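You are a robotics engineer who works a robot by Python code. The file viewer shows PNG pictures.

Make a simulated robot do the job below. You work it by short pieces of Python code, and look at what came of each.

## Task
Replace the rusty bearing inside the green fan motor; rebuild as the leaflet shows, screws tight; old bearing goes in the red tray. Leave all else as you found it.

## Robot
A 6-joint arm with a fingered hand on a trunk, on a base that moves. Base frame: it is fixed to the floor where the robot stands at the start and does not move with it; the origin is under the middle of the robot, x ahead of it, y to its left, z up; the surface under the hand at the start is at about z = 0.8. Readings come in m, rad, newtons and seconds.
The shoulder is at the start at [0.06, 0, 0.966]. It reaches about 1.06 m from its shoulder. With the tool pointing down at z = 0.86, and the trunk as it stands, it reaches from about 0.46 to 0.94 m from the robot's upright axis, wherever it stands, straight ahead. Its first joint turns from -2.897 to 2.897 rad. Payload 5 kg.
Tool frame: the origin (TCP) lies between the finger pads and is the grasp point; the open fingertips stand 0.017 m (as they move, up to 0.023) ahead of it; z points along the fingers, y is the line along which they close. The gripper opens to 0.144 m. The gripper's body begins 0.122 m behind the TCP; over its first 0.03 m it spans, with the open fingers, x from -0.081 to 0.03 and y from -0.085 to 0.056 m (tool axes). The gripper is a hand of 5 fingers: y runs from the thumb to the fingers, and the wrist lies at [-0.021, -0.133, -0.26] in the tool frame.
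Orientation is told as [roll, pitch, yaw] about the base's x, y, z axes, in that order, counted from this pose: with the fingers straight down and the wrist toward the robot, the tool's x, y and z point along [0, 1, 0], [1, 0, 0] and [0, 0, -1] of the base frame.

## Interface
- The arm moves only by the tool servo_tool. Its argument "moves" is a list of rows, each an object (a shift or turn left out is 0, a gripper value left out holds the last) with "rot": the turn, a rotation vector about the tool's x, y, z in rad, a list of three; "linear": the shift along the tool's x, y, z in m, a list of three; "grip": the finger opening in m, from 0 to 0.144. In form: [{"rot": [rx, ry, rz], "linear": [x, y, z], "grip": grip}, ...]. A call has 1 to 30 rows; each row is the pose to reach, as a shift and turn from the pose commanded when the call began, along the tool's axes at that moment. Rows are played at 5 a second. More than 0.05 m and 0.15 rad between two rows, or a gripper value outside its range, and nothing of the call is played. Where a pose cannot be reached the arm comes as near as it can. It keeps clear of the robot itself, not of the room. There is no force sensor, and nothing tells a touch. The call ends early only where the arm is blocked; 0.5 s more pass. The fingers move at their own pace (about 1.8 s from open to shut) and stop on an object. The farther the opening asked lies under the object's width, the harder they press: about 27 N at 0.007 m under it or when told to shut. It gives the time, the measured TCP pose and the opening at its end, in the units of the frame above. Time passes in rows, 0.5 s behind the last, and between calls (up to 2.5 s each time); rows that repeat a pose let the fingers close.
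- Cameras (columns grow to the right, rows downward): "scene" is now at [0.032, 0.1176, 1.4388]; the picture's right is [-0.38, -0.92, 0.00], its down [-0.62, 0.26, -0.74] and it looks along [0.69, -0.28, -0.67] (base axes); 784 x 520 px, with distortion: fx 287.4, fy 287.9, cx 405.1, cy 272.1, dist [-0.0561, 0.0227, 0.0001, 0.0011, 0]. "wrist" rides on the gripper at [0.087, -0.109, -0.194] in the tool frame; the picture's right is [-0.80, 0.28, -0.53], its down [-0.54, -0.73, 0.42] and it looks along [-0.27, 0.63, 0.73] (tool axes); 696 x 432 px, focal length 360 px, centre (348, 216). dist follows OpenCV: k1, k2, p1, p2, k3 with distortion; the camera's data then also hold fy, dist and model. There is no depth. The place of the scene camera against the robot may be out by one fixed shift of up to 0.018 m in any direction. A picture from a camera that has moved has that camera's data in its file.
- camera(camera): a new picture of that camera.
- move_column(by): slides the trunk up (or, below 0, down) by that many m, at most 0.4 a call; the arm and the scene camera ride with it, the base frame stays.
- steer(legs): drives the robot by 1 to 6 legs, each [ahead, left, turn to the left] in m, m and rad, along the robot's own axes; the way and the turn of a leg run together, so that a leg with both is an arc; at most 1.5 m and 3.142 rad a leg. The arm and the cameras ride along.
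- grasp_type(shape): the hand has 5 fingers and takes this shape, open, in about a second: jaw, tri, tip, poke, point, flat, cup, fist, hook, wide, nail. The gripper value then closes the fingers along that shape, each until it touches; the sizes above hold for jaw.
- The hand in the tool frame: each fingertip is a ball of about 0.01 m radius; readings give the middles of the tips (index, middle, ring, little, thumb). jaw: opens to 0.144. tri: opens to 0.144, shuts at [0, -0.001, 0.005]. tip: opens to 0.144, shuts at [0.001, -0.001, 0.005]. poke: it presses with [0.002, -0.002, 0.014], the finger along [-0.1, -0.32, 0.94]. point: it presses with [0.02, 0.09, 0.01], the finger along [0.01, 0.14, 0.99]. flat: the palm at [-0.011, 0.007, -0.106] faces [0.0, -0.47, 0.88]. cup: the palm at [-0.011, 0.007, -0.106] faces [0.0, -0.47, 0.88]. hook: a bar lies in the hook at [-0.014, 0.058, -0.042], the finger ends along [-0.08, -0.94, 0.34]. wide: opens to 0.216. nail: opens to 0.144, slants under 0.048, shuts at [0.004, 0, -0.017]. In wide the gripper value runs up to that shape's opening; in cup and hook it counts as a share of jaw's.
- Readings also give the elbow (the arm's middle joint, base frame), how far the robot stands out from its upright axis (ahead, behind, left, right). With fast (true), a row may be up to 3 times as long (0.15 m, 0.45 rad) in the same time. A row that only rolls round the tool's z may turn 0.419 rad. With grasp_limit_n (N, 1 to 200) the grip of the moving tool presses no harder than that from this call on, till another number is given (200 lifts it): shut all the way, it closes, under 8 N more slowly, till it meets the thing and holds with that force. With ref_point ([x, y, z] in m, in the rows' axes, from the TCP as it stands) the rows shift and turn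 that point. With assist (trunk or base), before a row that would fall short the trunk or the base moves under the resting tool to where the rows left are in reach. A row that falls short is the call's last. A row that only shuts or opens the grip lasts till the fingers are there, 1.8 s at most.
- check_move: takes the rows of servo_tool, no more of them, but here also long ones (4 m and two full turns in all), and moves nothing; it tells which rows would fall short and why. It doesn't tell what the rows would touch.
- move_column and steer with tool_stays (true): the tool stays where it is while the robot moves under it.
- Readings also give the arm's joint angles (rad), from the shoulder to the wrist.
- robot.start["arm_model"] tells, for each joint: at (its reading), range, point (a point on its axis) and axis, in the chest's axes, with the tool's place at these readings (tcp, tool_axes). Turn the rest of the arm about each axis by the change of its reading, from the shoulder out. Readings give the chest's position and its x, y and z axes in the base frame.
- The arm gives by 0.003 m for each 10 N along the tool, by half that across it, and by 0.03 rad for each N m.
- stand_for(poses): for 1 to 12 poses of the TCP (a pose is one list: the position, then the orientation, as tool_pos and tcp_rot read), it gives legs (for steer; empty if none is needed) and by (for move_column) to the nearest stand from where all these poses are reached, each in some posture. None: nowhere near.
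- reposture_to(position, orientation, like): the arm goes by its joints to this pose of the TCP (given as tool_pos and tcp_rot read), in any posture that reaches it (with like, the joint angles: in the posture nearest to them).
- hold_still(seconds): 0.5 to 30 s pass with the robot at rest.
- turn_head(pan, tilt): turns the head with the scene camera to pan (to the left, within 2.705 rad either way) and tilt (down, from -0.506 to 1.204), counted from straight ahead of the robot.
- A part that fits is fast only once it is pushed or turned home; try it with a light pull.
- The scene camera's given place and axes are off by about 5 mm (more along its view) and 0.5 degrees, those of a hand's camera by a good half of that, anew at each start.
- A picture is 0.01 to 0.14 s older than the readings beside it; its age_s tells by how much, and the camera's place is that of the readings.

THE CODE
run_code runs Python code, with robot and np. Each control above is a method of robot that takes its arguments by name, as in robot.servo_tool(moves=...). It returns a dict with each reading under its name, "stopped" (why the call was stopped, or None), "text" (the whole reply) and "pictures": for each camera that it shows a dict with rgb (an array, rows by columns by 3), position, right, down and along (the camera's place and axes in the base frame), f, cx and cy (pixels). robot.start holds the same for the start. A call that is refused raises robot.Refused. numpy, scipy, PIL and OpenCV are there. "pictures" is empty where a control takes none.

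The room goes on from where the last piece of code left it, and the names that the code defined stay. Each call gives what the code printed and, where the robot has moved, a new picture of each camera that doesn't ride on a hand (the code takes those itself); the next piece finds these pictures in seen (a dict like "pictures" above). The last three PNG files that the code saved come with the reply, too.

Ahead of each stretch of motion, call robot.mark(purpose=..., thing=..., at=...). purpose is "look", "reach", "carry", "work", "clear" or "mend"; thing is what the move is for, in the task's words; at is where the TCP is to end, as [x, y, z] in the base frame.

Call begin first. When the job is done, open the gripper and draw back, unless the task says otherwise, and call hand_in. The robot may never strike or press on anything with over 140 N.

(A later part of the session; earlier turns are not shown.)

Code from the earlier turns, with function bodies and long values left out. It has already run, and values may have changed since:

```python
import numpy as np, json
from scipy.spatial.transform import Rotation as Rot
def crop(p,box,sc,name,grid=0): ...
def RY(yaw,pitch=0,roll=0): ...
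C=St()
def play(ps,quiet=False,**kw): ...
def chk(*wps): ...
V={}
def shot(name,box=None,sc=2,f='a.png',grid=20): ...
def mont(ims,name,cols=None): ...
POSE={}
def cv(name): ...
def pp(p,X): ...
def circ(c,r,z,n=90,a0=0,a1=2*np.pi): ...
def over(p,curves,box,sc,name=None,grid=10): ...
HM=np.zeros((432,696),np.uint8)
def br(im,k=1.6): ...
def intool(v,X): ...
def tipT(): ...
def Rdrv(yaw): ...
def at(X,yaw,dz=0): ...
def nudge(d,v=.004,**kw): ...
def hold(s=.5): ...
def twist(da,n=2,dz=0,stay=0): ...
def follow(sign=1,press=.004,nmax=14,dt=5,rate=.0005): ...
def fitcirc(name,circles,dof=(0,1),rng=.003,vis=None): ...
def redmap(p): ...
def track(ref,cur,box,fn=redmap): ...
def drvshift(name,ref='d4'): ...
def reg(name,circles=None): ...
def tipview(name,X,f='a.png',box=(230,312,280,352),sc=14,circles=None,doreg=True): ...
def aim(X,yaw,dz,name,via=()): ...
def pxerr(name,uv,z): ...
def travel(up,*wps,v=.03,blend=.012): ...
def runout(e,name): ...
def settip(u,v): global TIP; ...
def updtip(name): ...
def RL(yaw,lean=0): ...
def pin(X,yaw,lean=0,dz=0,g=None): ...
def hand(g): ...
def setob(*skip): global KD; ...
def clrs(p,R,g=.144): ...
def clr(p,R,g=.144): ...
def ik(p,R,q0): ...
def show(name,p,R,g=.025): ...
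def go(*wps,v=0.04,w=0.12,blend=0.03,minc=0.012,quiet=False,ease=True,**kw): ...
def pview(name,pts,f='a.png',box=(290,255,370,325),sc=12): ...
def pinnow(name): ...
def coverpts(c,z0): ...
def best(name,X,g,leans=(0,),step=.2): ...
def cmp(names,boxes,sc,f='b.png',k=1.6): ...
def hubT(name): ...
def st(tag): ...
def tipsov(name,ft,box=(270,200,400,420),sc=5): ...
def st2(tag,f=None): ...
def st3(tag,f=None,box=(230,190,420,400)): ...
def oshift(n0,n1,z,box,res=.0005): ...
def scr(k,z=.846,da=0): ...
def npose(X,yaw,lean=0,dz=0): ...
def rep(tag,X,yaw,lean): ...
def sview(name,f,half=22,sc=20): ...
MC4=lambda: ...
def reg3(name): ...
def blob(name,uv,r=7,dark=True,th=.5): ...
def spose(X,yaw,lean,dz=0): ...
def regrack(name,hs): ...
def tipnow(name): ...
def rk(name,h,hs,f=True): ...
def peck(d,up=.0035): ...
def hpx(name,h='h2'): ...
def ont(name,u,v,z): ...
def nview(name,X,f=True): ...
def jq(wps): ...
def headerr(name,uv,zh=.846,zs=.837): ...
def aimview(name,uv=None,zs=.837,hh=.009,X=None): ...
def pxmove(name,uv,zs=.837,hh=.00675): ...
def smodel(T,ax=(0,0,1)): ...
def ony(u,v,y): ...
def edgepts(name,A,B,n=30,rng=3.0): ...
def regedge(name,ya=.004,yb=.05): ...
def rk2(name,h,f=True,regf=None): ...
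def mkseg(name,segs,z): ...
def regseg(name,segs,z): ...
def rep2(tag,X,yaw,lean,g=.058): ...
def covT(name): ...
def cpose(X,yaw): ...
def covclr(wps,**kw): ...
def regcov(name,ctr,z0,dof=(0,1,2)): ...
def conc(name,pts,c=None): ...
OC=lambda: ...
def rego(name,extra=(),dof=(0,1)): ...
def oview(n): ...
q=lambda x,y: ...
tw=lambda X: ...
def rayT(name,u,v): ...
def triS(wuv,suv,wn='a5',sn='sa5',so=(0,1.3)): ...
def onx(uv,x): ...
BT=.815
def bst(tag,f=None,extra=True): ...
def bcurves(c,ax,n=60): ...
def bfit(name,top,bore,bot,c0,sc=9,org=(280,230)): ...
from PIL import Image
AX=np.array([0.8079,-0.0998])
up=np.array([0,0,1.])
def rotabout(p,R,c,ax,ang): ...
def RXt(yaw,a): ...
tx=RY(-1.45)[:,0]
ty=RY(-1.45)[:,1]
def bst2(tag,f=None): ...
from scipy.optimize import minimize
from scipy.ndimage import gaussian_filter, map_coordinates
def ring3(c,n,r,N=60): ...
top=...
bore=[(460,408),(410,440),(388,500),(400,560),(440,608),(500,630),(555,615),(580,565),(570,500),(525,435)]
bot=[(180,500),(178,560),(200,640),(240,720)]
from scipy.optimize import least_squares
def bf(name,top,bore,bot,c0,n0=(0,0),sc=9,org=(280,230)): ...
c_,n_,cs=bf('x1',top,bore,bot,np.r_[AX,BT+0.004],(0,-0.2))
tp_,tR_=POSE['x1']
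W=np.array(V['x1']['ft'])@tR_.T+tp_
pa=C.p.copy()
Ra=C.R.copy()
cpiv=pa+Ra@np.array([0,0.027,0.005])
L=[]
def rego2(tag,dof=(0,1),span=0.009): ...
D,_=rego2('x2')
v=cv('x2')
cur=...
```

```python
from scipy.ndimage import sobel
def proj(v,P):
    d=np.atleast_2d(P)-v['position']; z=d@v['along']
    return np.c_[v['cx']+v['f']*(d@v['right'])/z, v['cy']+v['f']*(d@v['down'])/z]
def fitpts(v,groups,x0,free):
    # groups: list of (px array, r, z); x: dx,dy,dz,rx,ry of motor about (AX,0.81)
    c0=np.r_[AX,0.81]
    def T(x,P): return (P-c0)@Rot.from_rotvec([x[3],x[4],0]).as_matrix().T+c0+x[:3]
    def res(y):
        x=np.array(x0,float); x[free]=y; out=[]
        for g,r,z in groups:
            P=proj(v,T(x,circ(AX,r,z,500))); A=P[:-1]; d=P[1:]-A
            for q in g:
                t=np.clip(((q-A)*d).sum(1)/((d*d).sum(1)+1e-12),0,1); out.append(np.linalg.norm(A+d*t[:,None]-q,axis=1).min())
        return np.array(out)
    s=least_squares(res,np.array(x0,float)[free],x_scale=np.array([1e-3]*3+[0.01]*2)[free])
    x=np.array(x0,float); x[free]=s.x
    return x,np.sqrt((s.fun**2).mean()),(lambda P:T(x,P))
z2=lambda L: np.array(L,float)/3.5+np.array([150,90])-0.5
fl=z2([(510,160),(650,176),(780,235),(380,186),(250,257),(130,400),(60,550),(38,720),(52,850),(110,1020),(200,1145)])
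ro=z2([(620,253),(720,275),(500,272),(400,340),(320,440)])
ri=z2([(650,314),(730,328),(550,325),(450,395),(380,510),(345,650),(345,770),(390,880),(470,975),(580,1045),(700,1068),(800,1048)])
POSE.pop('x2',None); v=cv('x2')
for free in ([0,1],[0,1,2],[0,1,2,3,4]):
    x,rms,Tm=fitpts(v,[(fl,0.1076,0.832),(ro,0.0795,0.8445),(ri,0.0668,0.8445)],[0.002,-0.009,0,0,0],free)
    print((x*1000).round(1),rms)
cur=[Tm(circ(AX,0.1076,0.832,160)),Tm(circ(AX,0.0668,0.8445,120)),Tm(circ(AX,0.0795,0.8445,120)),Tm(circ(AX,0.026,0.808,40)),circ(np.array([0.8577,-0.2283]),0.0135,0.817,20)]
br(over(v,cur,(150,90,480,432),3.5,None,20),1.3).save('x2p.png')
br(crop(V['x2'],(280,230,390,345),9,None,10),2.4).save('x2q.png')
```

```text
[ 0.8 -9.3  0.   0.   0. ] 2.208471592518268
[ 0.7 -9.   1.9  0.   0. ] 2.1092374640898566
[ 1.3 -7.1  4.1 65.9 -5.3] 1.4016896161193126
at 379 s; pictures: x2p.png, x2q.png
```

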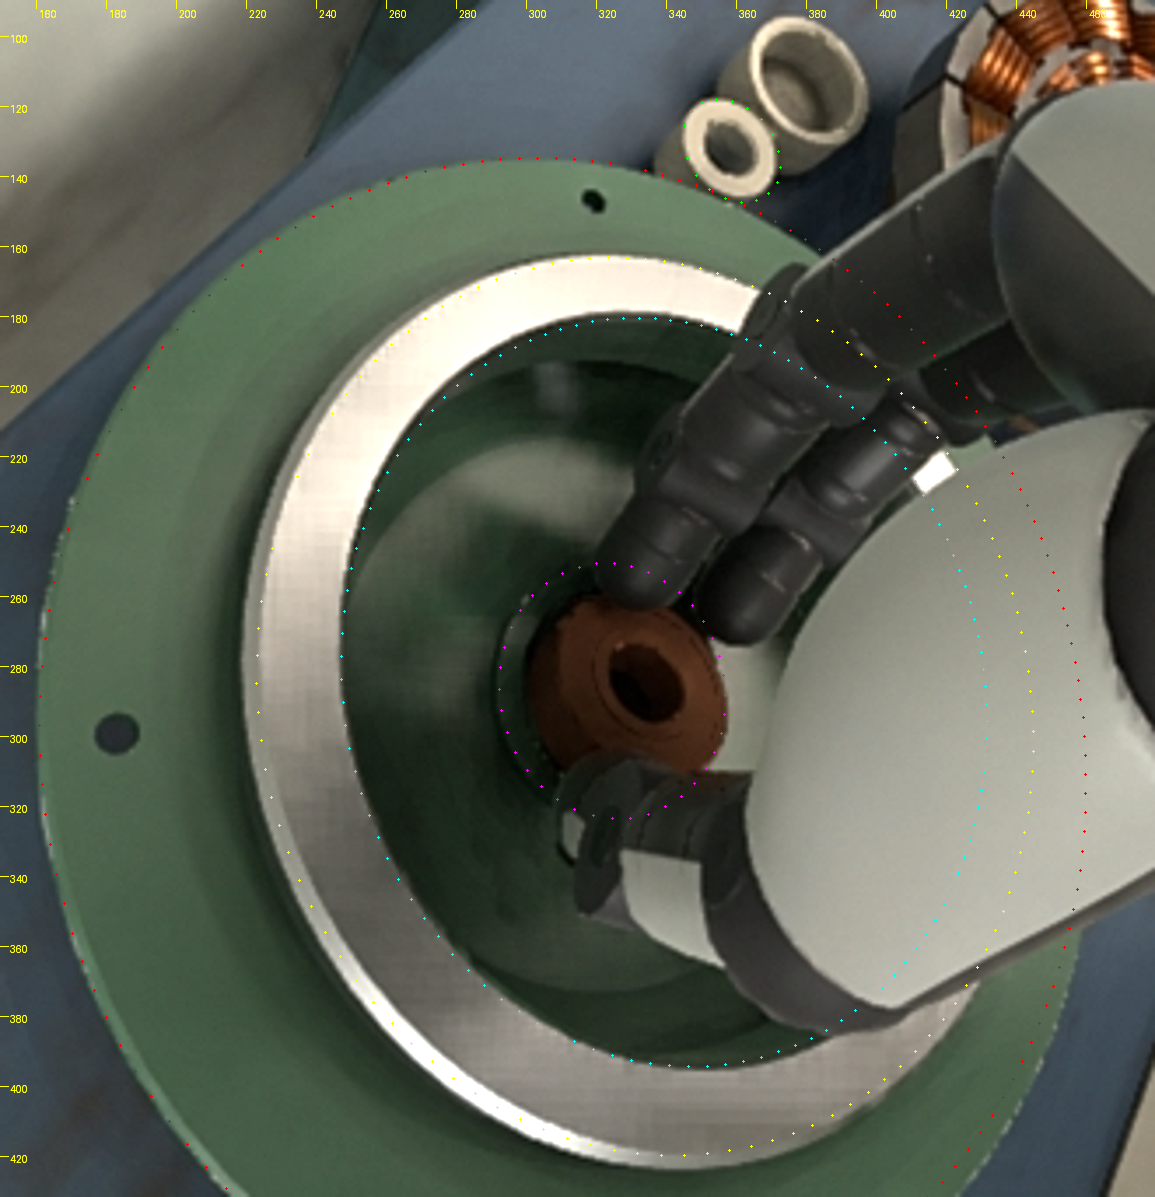

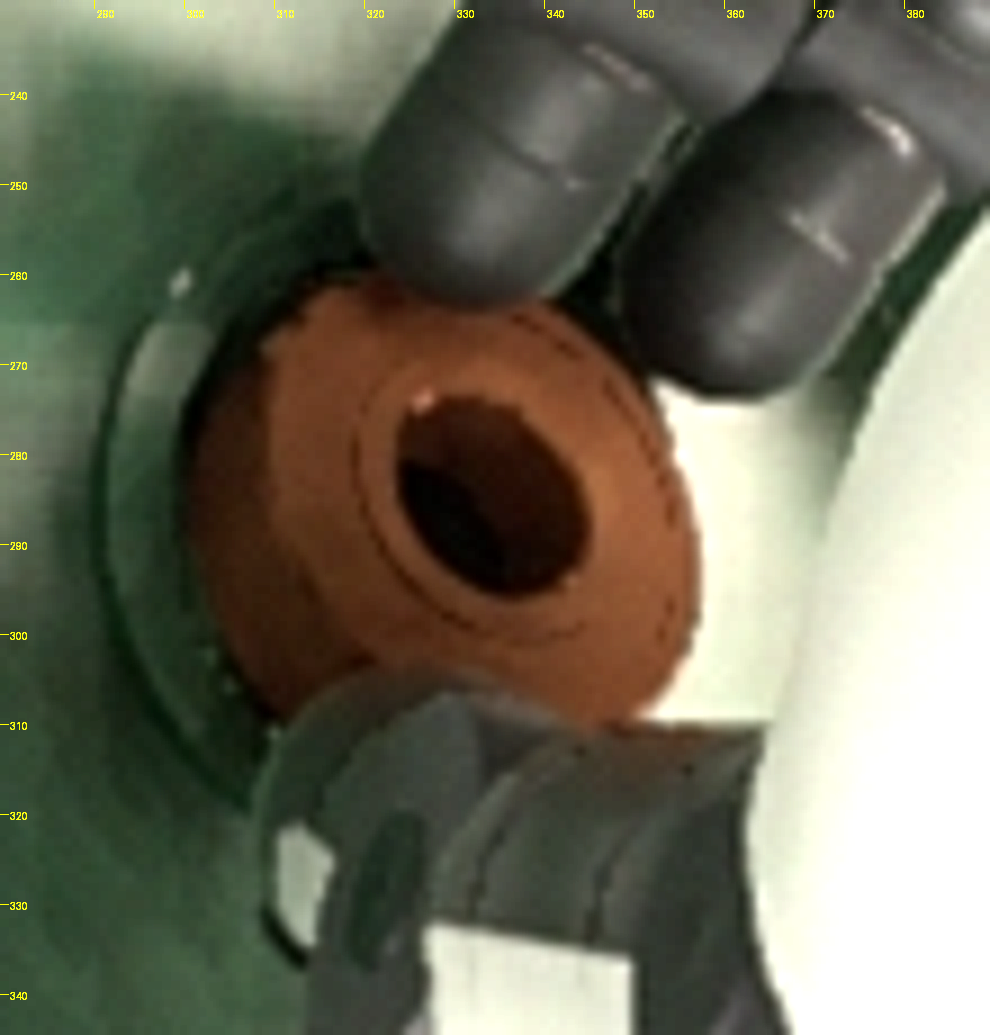

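```python
top=[(370,272),(310,295),(278,345),(268,430),(280,520),(315,600),(360,655),(645,705),(685,650),(700,575),(688,490),(655,395),(605,340),(550,300)]
bore=[(455,396),(410,415),(396,465),(410,525),(450,575),(510,598),(565,580),(592,530),(575,470),(525,415)]
bot=[(186,470),(190,545),(212,630),(255,705)]
c1_,n1_,cs=bf('x2',top,bore,[],np.r_[AX,BT+0.01]+[0,-0.009,0],(0,-0.4))
c_,n_,cs=bf('x2',top,bore,bot,np.r_[AX,BT+0.01]+[0,-0.009,0],(0,-0.4))
seatc=Tm(np.r_[AX,0.803][None])[0]; print('seat floor centre',seatc)
Rm=Rot.from_rotvec([x[3],x[4],0]).as_matrix()
for c,n in ((c1_,n1_),(c_,n_)):
    B=ring3(c-n*0.012,n,0.02,72); Bm=(B-seatc)@Rm
    i=Bm[:,2].argmin(); j=Bm[:,2].argmax()
    print('low',(Bm[i]*1000).round(1),'high',(Bm[j]*1000).round(1),'tilt rel',np.arccos(n@Rm[:,2]))
    mp,mR=V['x2']['mp'],V['x2']['mR']; W=np.array(V['x2']['ft'])@mR.T+mp
    for w_ in W:
        d=w_-c; print(' h',(d@n*1000).round(1),'rho',(np.linalg.norm(d-n*(d@n))*1000).round(1),'in motor',((w_-seatc)@Rm*1000).round(1))
br(over(cv('x2'),[c[::6] for c in cs]+[Tm(circ(AX,0.0205,0.808,60)),Tm(circ(AX,0.026,0.808,60))],(280,230,390,345),9,None,10),2.4).save('x2t.png')
```

```text
c-seat [ 0.9 -7.4  9.3] n [ 0.058 -0.354  0.933] rms 0.41
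c-seat [ 1.3 -6.9 10.5] n [ 0.05  -0.357  0.933] rms 0.41
seat floor centre [ 0.8092 -0.1065  0.8071]
low [  2.3 -14.9  -0.2] high [-4.6 22.7 11.7] tilt rel 0.3034890872749294
 h 10.6 rho 21.0 in motor [ 13.7 -17.9  21.8]
 h 8.3 rho 27.2 in motor [ -9.4 -26.6  18.3]
 h 4.8 rho 31.6 in motor [-3.8 28.9 31.2]
low [  2.8 -14.3   0.9] high [-4.1 23.2 13. ] tilt rel 0.30487149752677734
 h 9.5 rho 21.5 in motor [ 13.7 -17.9  21.8]
 h 7.5 rho 28.1 in motor [ -9.4 -26.6  18.3]
 h 3.8 rho 30.8 in motor [-3.8 28.9 31.2]
at 379 s; pictures: x2t.png
```

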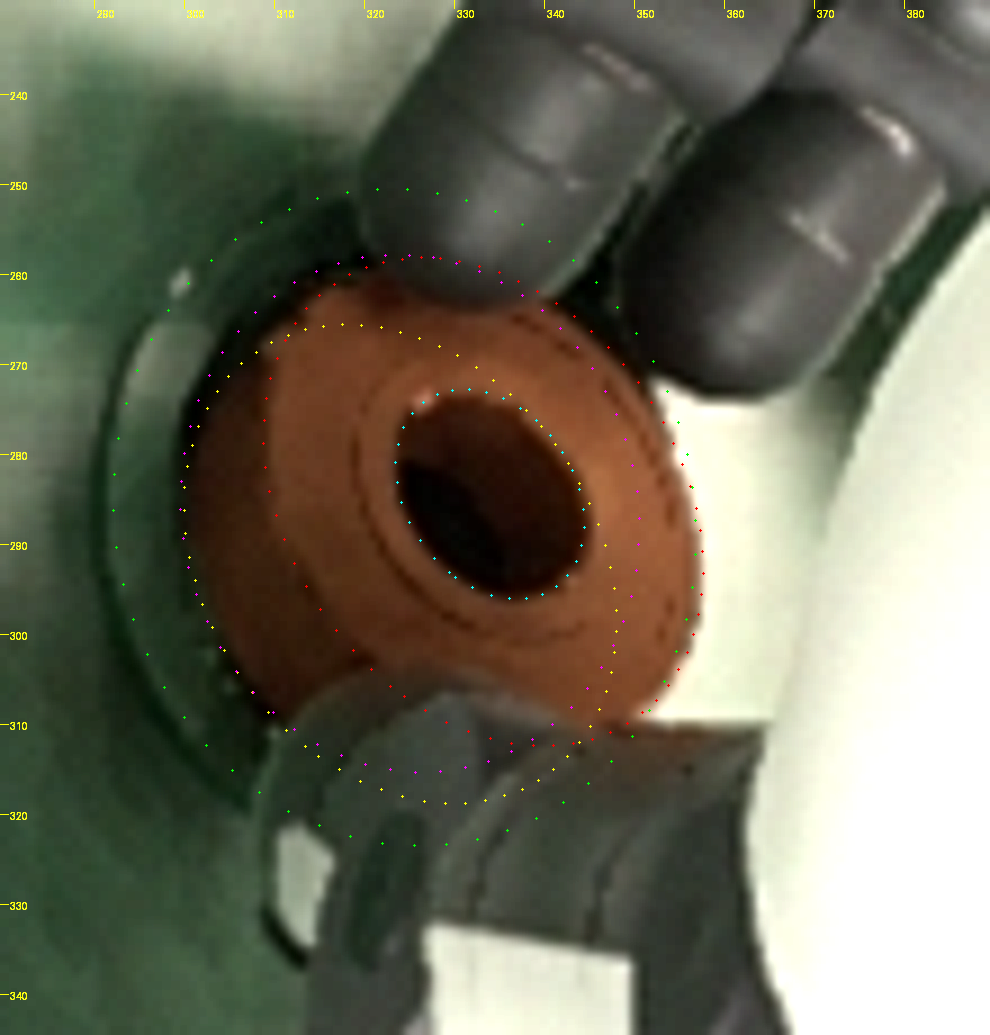

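```python
robot.mark(purpose='work',thing='rusty bearing',at=[0.808,-0.093,0.831])
pa=C.p.copy(); Ra=C.R.copy()
cpiv=pa+Ra@np.array([0,0.024,0.005])
L=[]
for a,dz,dy in ((-0.05,0.0005,0),(-0.10,0.001,0.0005),(-0.14,0.001,0.0015),(-0.15,0.001,0.003)):
    p_,R_=rotabout(pa,Ra,cpiv,tx,a); L.append((p_+up*dz-ty*dy,R_,0.027))
print(L[-1][0])
play(L)
shot('x3',f=None); V['x3']['ft']=[C.last['fingertips'][i] for i in (0,1,4)]
print(V['x3']['ft'],rego2('x3',span=0.012),rego2('x3',(0,1,2),span=0.012))
D,_=rego2('x3',span=0.012); v=cv('x3')
cur=[circ(AX+D[:2],0.1076,0.832,160),circ(AX+D[:2],0.0668,0.8445,120),circ(AX+D[:2],0.0795,0.8445,120),circ(AX+D[:2],0.026,0.808,40)]
br(over(v,cur,(150,90,480,432),3,None,20),1.3).save('x3o.png')
br(crop(V['x3'],(280,230,390,345),9,None,10),2.4).save('x3q.png')
```

```text
[ 0.8075 -0.0933  0.8315]
t 379.8 pos [ 0.8085 -0.0923  0.8325] rot [-0.002, 0.105, -1.453] w 0.0269 err mm [1. 1. 1.] mrad [-0.2  2.  -2.8] 
[[0.0121, 0.0226, 0.0046], [-0.0119, 0.0213, 0.0035], [0.0019, -0.0171, 0.0031]] (array([ 0.0025, -0.0022,  0.    ]), -30.880632271862282) (array([ 0.0028, -0.0028, -0.0018]), -31.64762846788275)
at 380 s; pictures: scene, x3o.png, x3q.png
```

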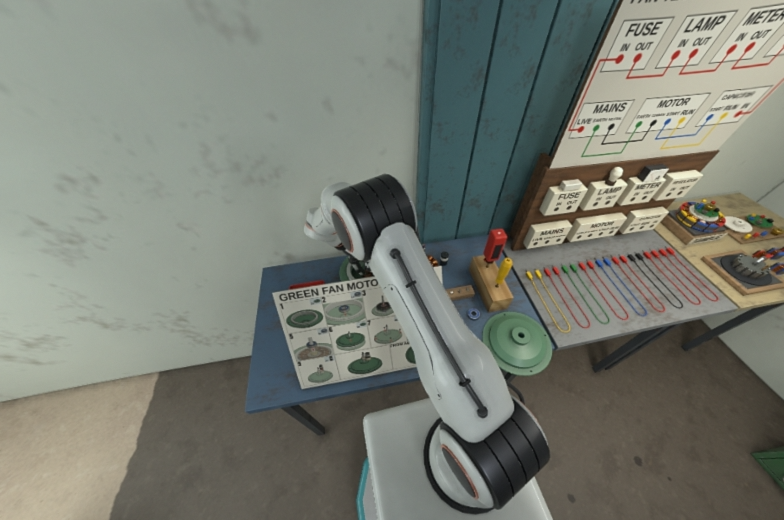

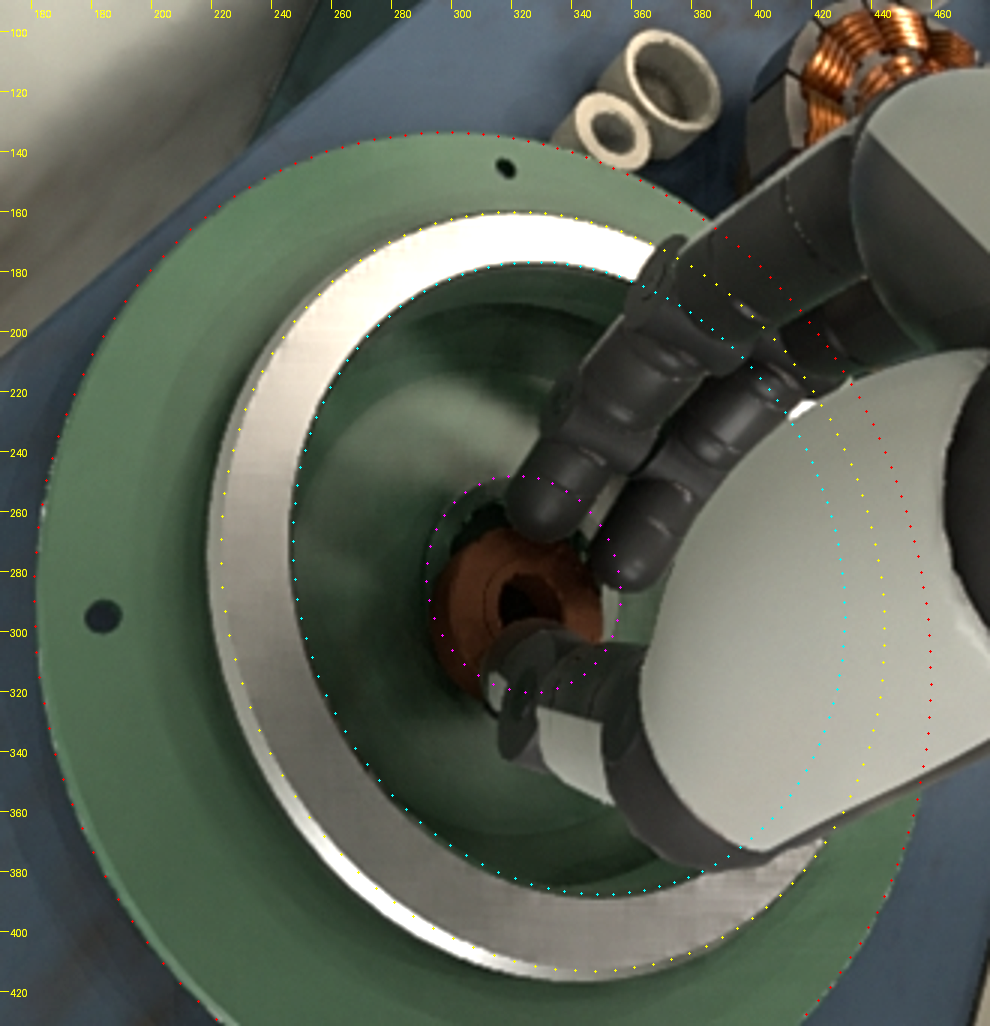

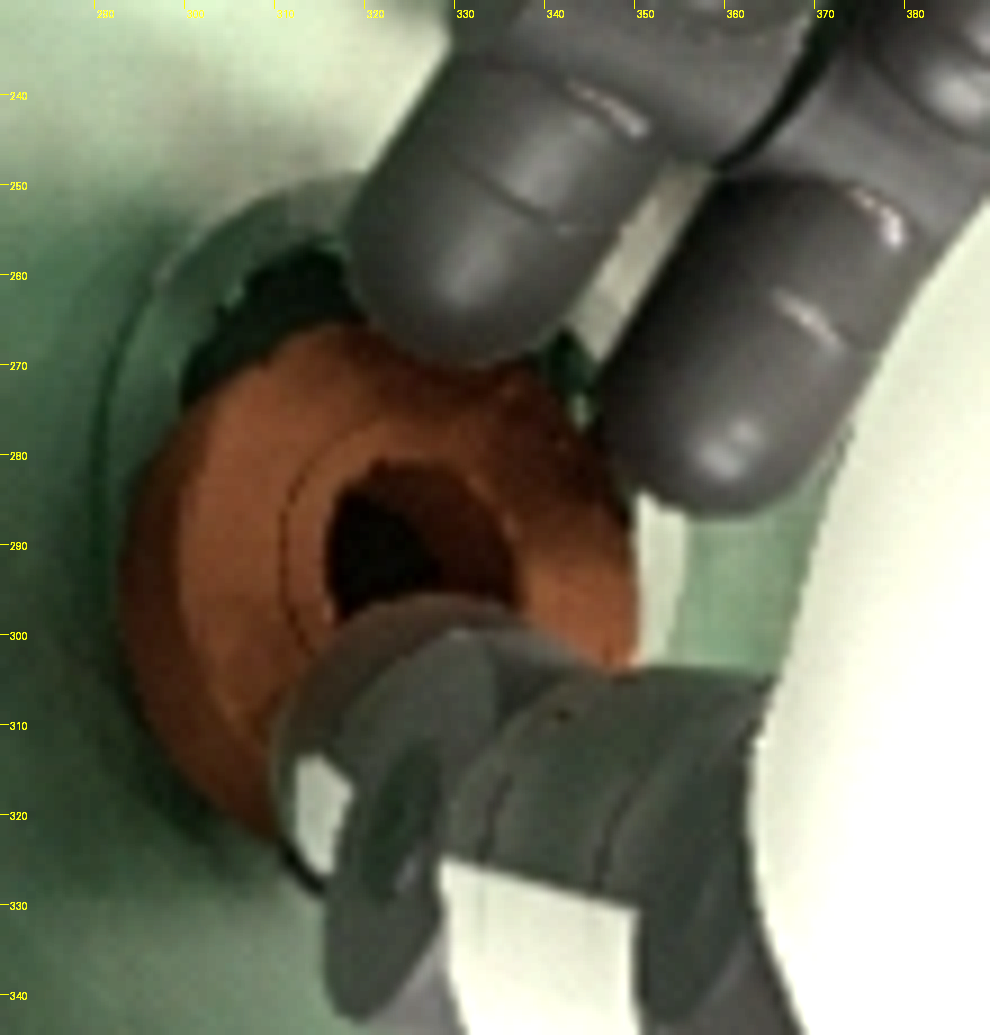

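```python
AX=AX+D[:2]; print(AX)
POSE.pop('x3',None)
top=[(330,325),(270,352),(215,415),(183,500),(182,590),(205,680),(245,745),(635,650),(637,570),(615,480),(575,410)]
bore=[(400,462),(355,480),(330,535),(333,600),(470,475),(505,525),(520,590)]
bot=[(165,440),(130,500),(118,580),(130,670),(175,760),(240,825)]
for b in ([],bot):
    c_,n_,cs=bf('x3',top,bore,b,np.r_[AX,BT+0.004]+[0,0.008,0],(0,-0.2))
    B=ring3(c_-n_*0.012,n_,0.02,72)-np.r_[AX,0.803]
    print('low',(B[B[:,2].argmin()]*1000).round(1),'high',(B[B[:,2].argmax()]*1000).round(1))
    mp,mR=V['x3']['mp'],V['x3']['mR']; W=np.array(V['x3']['ft'])@mR.T+mp
    for w_ in W:
        d=w_-c_; print(' h',(d@n_*1000).round(1),'rho',(np.linalg.norm(d-n_*(d@n_))*1000).round(1),'in motor',((w_-np.r_[AX,0.803])*1000).round(1))
br(over(cv('x3'),[c[::6] for c in cs]+[circ(AX,0.0205,0.808,60),circ(AX,0.026,0.808,60)],(280,230,390,345),9,None,10),2.4).save('x3t.png')
```

```text
[ 0.8104 -0.102 ]
c-seat [-0.2 11.3  5.4] n [-0.048 -0.052  0.998] rms 0.34
low [-13.7  -2.2   4. ] high [14.5 26.   6.8]
 h 5.7 rho 25.4 in motor [ 12.7 -10.7  22.5]
 h 8.2 rho 25.7 in motor [-11.3 -12.4  23.8]
 h 10.1 rho 16.4 in motor [-2.1 27.1 28.2]
c-seat [-1.8  8.8  0. ] n [-0.001 -0.031  1.   ] rms 0.34
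low [ -1.7 -10.8  -0.6] high [-1.7 29.1  0.6]
 h 11.1 rho 24.0 in motor [ 12.7 -10.7  22.5]
 h 12.5 rho 22.9 in motor [-11.3 -12.4  23.8]
 h 15.6 rho 18.8 in motor [-2.1 27.1 28.2]
at 380 s; pictures: x3t.png
```

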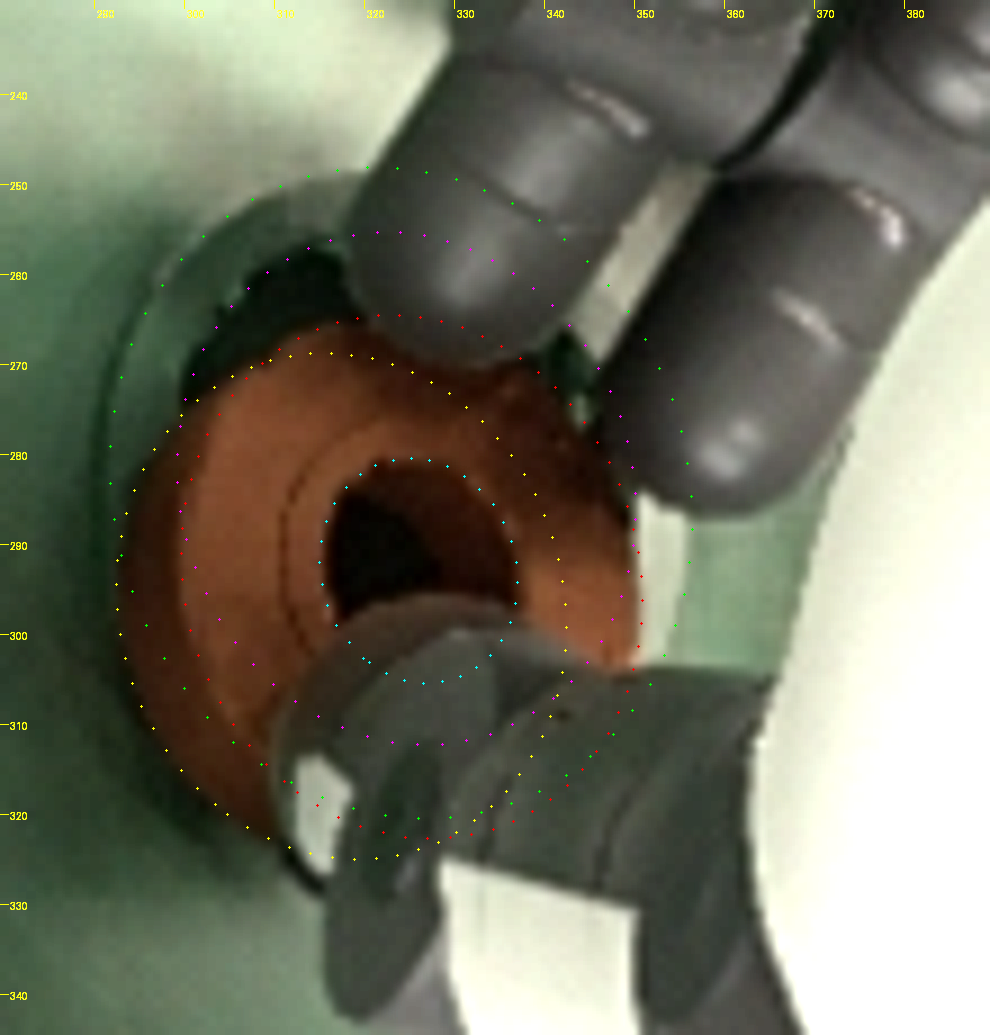

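```python
robot.mark(purpose='reach',thing='rusty bearing',at=[0.81,-0.0915,0.823])
pa=C.p.copy()
pb=np.array([0.8094,-0.0921,0.8205]); Rb2=RXt(-1.45,0.0)
play([(pa+up*0.003,RXt(-1.45,0.08),0.045),(pb+up*0.014,RXt(-1.45,0.03),0.045),(pb+up*0.011,Rb2,0.045),(pb+up*0.005,Rb2,0.045),(pb,Rb2,0.045)],grasp_limit_n=12)
def look(tag,f=None,extra=[],span=0.006,box=(280,230,390,345)):
    shot(tag,f=None); V[tag]['ft']=[C.last['fingertips'][i] for i in (0,1,4)]
    D,s_=rego2(tag,span=span); v=cv(tag)
    mp,mR=V[tag]['mp'],V[tag]['mR']; W=np.array(V[tag]['ft'])@mR.T+mp
    print(tag,'w',V[tag]['w'],'D',(D*1000).round(1),'score %.1f'%s_,'ft',(np.array(V[tag]['ft'])*1000).round(1).tolist(),'tips in motor',((W-np.r_[AX+D[:2],0])*1000).round(1).tolist())
    if f: br(over(v,[circ(AX+D[:2],0.0205,0.808,50),circ(AX+D[:2],0.026,0.808,60)]+[e+D for e in extra],box,9,None,10),2.2).save(f)
    return D
cb=AX+[-0.0003,0.011]
look('x4','x4s.png',[circ(cb,0.02,0.82,50),circ(cb,0.0086,0.82,24)])
```

```text
t 381.3 pos [ 0.8079 -0.0914  0.8257] rot [0.003, 0.003, -1.457] w 0.0447 err mm [-1.5  0.7  5.2] mrad [ 3.3 -2.6 -7. ] 
x4 w 0.0447 D [-0.9 -0.7  0. ] score -31.2 ft [[11.6, 31.4, 4.7], [-11.4, 33.4, 4.6], [0.6, -31.5, 4.2]] tips in motor [[13.5, -18.6, 820.9], [-9.1, -23.2, 821.0], [-4.6, 42.6, 821.6]]
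at 381 s; pictures: scene, x4s.png
```

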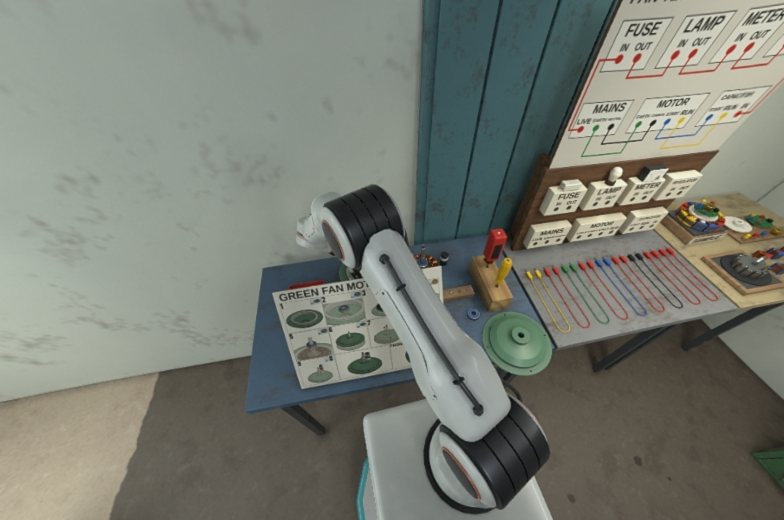

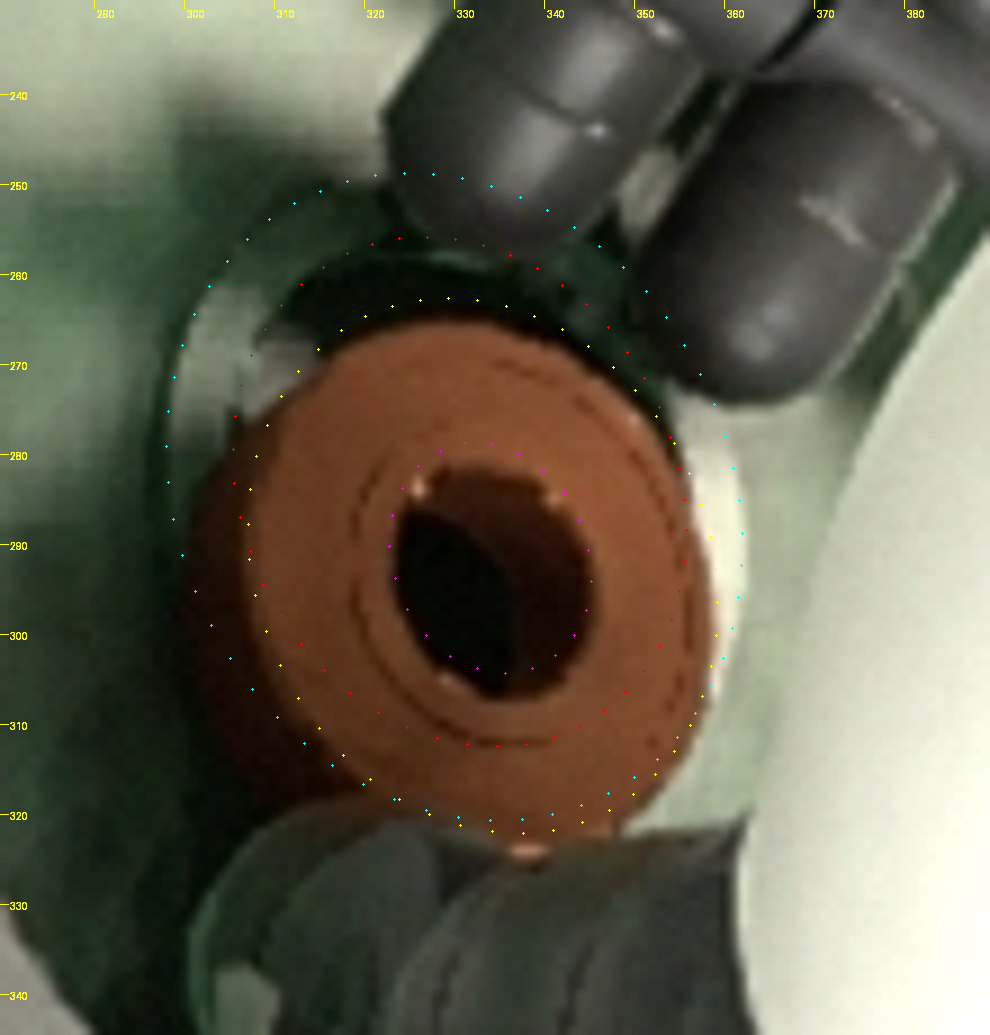

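```python
robot.mark(purpose='carry',thing='rusty bearing',at=[0.809,-0.092,0.84])
pa=C.p.copy(); Ra=C.R.copy()
play([(pa,Ra,0.041),(pa,Ra,0.031),(pa,Ra,0.031)]+[(pa+up*d,Ra,0.031) for d in (0.003,0.007,0.012,0.018)],grasp_limit_n=10)
look('x5','x5s.png')
```

```text
t 383.6 pos [ 0.8098 -0.0933  0.8385] rot [0.001, 0.0, -1.454] w 0.0329 err mm [ 0.4 -1.2  0. ] mrad [ 0.1 -1.  -4. ] 
x5 w 0.0329 D [-1.1 -1.2  0. ] score -30.7 ft [[11.7, 24.6, 4.2], [-11.6, 26.9, 5.7], [0.7, -21.8, 2.2]] tips in motor [[14.9, -13.2, 834.3], [-7.9, -18.2, 832.8], [-1.4, 31.6, 836.3]]
at 384 s; pictures: scene, x5s.png
```

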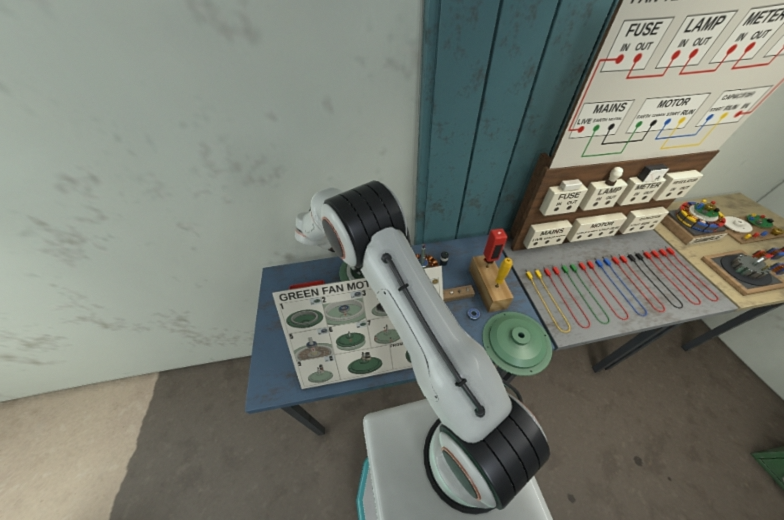

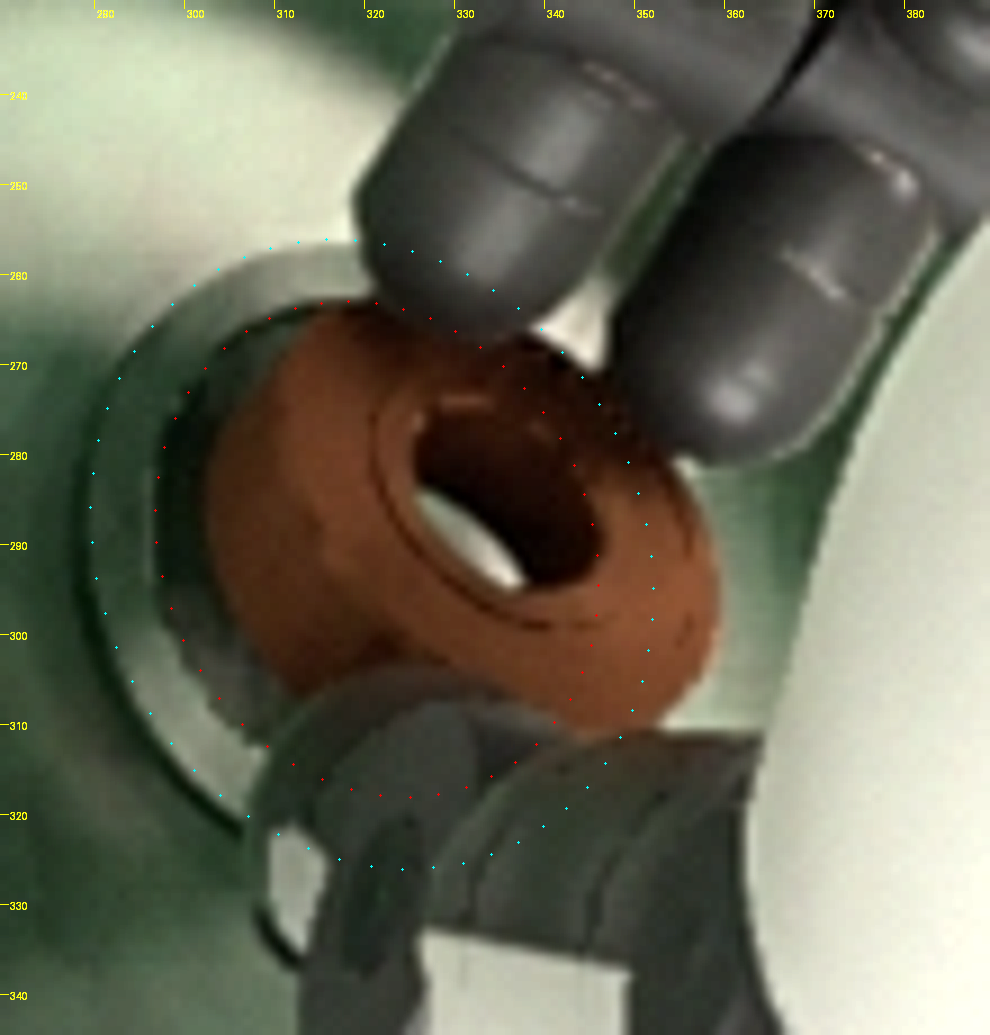

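```python
look('x6')
br(crop(V['x6'],(280,230,390,345),9,None,10),2.4).save('x6q.png')
top=[(350,305),(305,345),(288,410),(300,490),(345,580),(420,660),(500,712),(590,735),(660,715),(705,665),(720,590),(705,510),(670,440),(600,370),(530,335)]
bore=[(460,403),(422,420),(415,470),(440,525),(490,570),(550,592),(595,575),(605,530),(580,470),(525,422)]
bot=[(232,410),(208,480),(215,555),(245,630),(290,690)]
for b in ([],bot):
    c_,n_,cs=bf('x5',top,bore,b,np.r_[AX,BT+0.012]+[0,0.008,0],(0,-0.3))
    B=ring3(c_-n_*0.012,n_,0.02,72)-np.r_[AX,0.803]
    print('low',(B[B[:,2].argmin()]*1000).round(1),'high',(B[B[:,2].argmax()]*1000).round(1))
    mp,mR=V['x5']['mp'],V['x5']['mR']; W=np.array(V['x5']['ft'])@mR.T+mp
    for w_ in W:
        d=w_-c_; print(' h',(d@n_*1000).round(1),'rho',(np.linalg.norm(d-n_*(d@n_))*1000).round(1))
```

```text
x6 w 0.0329 D [-1.1 -1.2  0. ] score -32.2 ft [[11.7, 24.6, 4.2], [-11.6, 26.9, 5.7], [0.7, -21.8, 2.2]] tips in motor [[14.9, -13.2, 834.3], [-7.9, -18.2, 832.8], [-1.4, 31.6, 836.3]]
c-seat [-2.6 -0.1 11.4] n [ 0.085 -0.317  0.944] rms 0.44
low [  1.5 -14.5   5.5] high [-8.8 21.8 18.7]
 h 13.4 rho 18.9
 h 11.6 rho 17.8
 h -0.4 rho 32.1
c-seat [-2.7 -0.4 11.2] n [ 0.073 -0.314  0.947] rms 0.49
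low [ -0.1 -15.2   5.4] high [-7.  22.  18.3]
 h 13.3 rho 19.0
 h 11.8 rho 17.5
 h -0.1 rho 32.4
at 384 s; pictures: x6q.png
```

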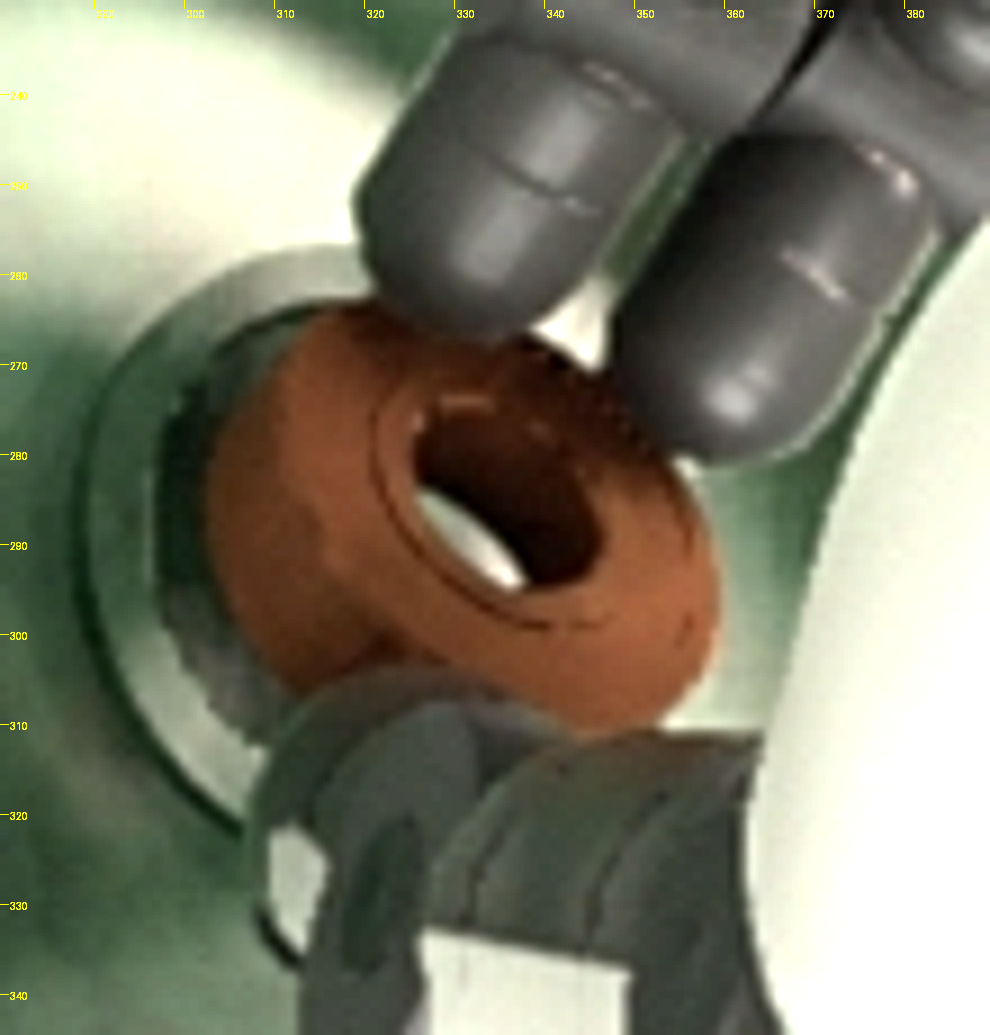

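```python
AX=AX+np.array([-0.001,-0.001]); print(AX)
robot.mark(purpose='carry',thing='rusty bearing',at=[0.77,0.125,0.83])
pa=C.p.copy()
W1=[(np.array([pa[0],pa[1],0.89]),Ra,0.031),(np.array([0.775,0.10,0.89]),RY(-1.4),0.031),(np.array([0.77,0.125,0.835]),RY(-1.4),0.031)]
chk(*W1)
for w_ in W1: print({k:round(x_,3) for k,x_ in clrs(w_[0],w_[1],0.04).items()})
play([(pa+up*d,Ra,0.031) for d in (0.005,0.013,0.023,0.033,0.042,0.049)])
shot('x7',f=None); print(C.last['fingertips'])
br(Image.fromarray(V['x7']['rgb']).resize((1392,864),Image.LANCZOS),1.2).save('x7f.png')
```

```text
[ 0.8094 -0.103 ]
clear 0.031 every row is in reach
fingertips at the last pose, as now bent (base frame): [[0.785, 0.103, 0.831], [0.763, 0.096, 0.831], [0.734, 0.126, 0.926], [0.717, 0.125, 0.933], [0.767, 0.147, 0.833]]
{'leaf': 0.115, 'red': 0.323, 'yel': 0.349, 'block': 0.327, 'wall': 0.07, 'cap': 0.233, 'coverP': 0.389, 'rack': 0.218, 'stator': 0.1, 'rotor': 0.045}
{'leaf': 0.084, 'red': 0.51, 'yel': 0.523, 'block': 0.51, 'wall': 0.119, 'cap': 0.416, 'coverP': 0.524, 'rack': 0.378, 'stator': 0.276, 'rotor': 0.069}
{'leaf': 0.039, 'red': 0.535, 'yel': 0.533, 'block': 0.524, 'wall': 0.125, 'cap': 0.432, 'coverP': 0.529, 'rack': 0.383, 'stator': 0.285, 'rotor': 0.067}
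t 385.3 pos [ 0.8092 -0.0911  0.8884] rot [0.001, 0.0, -1.454] w 0.0308 err mm [-0.2  1.   0.9] mrad [ 0.1 -1.  -4. ] 
[[0.013, 0.026, 0.0058], [-0.0119, 0.0254, 0.0065], [-0.0367, -0.0093, -0.0798], [-0.0516, -0.0111, -0.0877], [-0.0004, -0.0268, 0.0044]]
at 385 s; pictures: scene, x7f.png
```

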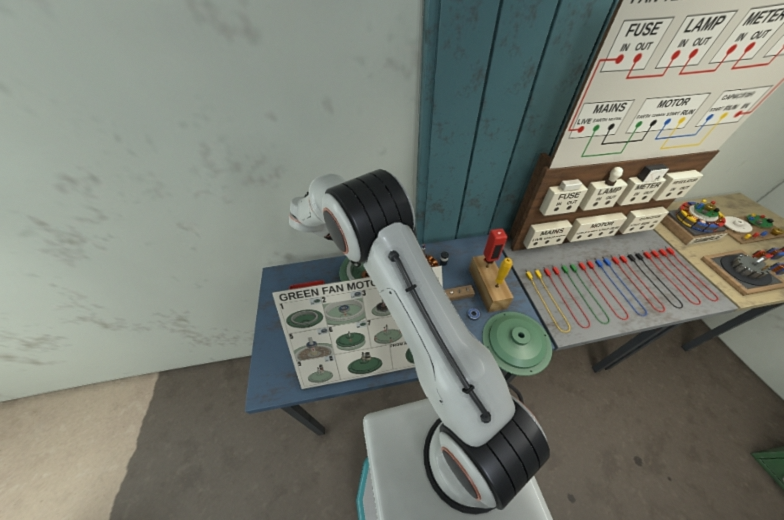

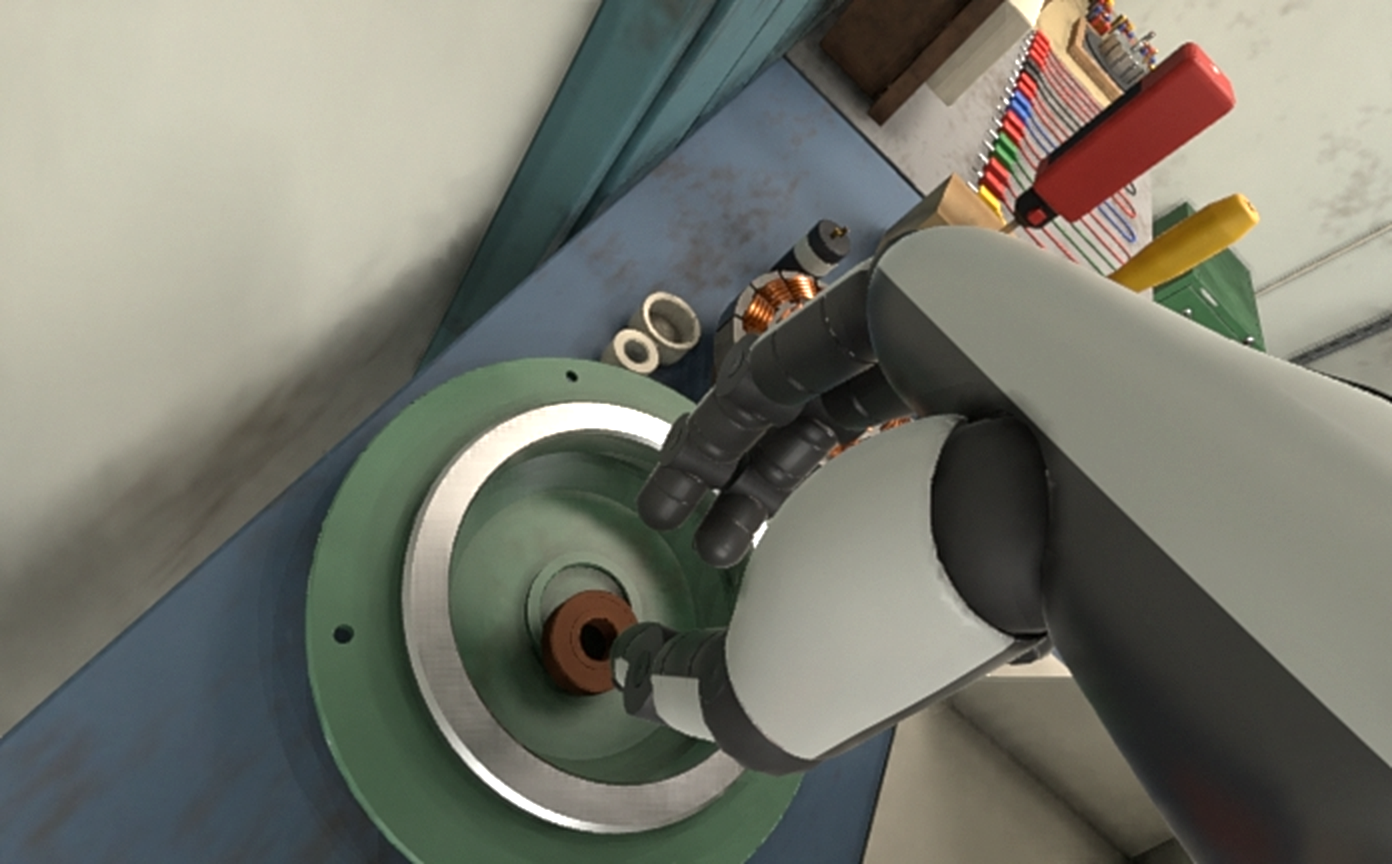

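```python
D,_=rego2('x7'); print(D, rego2('x7',(0,1,2)))
v=cv('x7'); A_=AX+D[:2]
a=br(crop(V['x7'],(250,270,330,355),12,None,5),2.0)
b=br(over(v,[circ(A_,0.0205,0.808,60),circ(A_,0.026,0.808,60),circ(A_,0.0205,0.803,60)],(250,270,330,355),12,None,5),2.0)
mont([a,b],'x7z.png',2)
```

```text
[0.0005 0.0006 0.    ] (array([ 0.0007, -0.0001, -0.0018]), -32.65140729149722)
at 385 s; pictures: x7z.png
```

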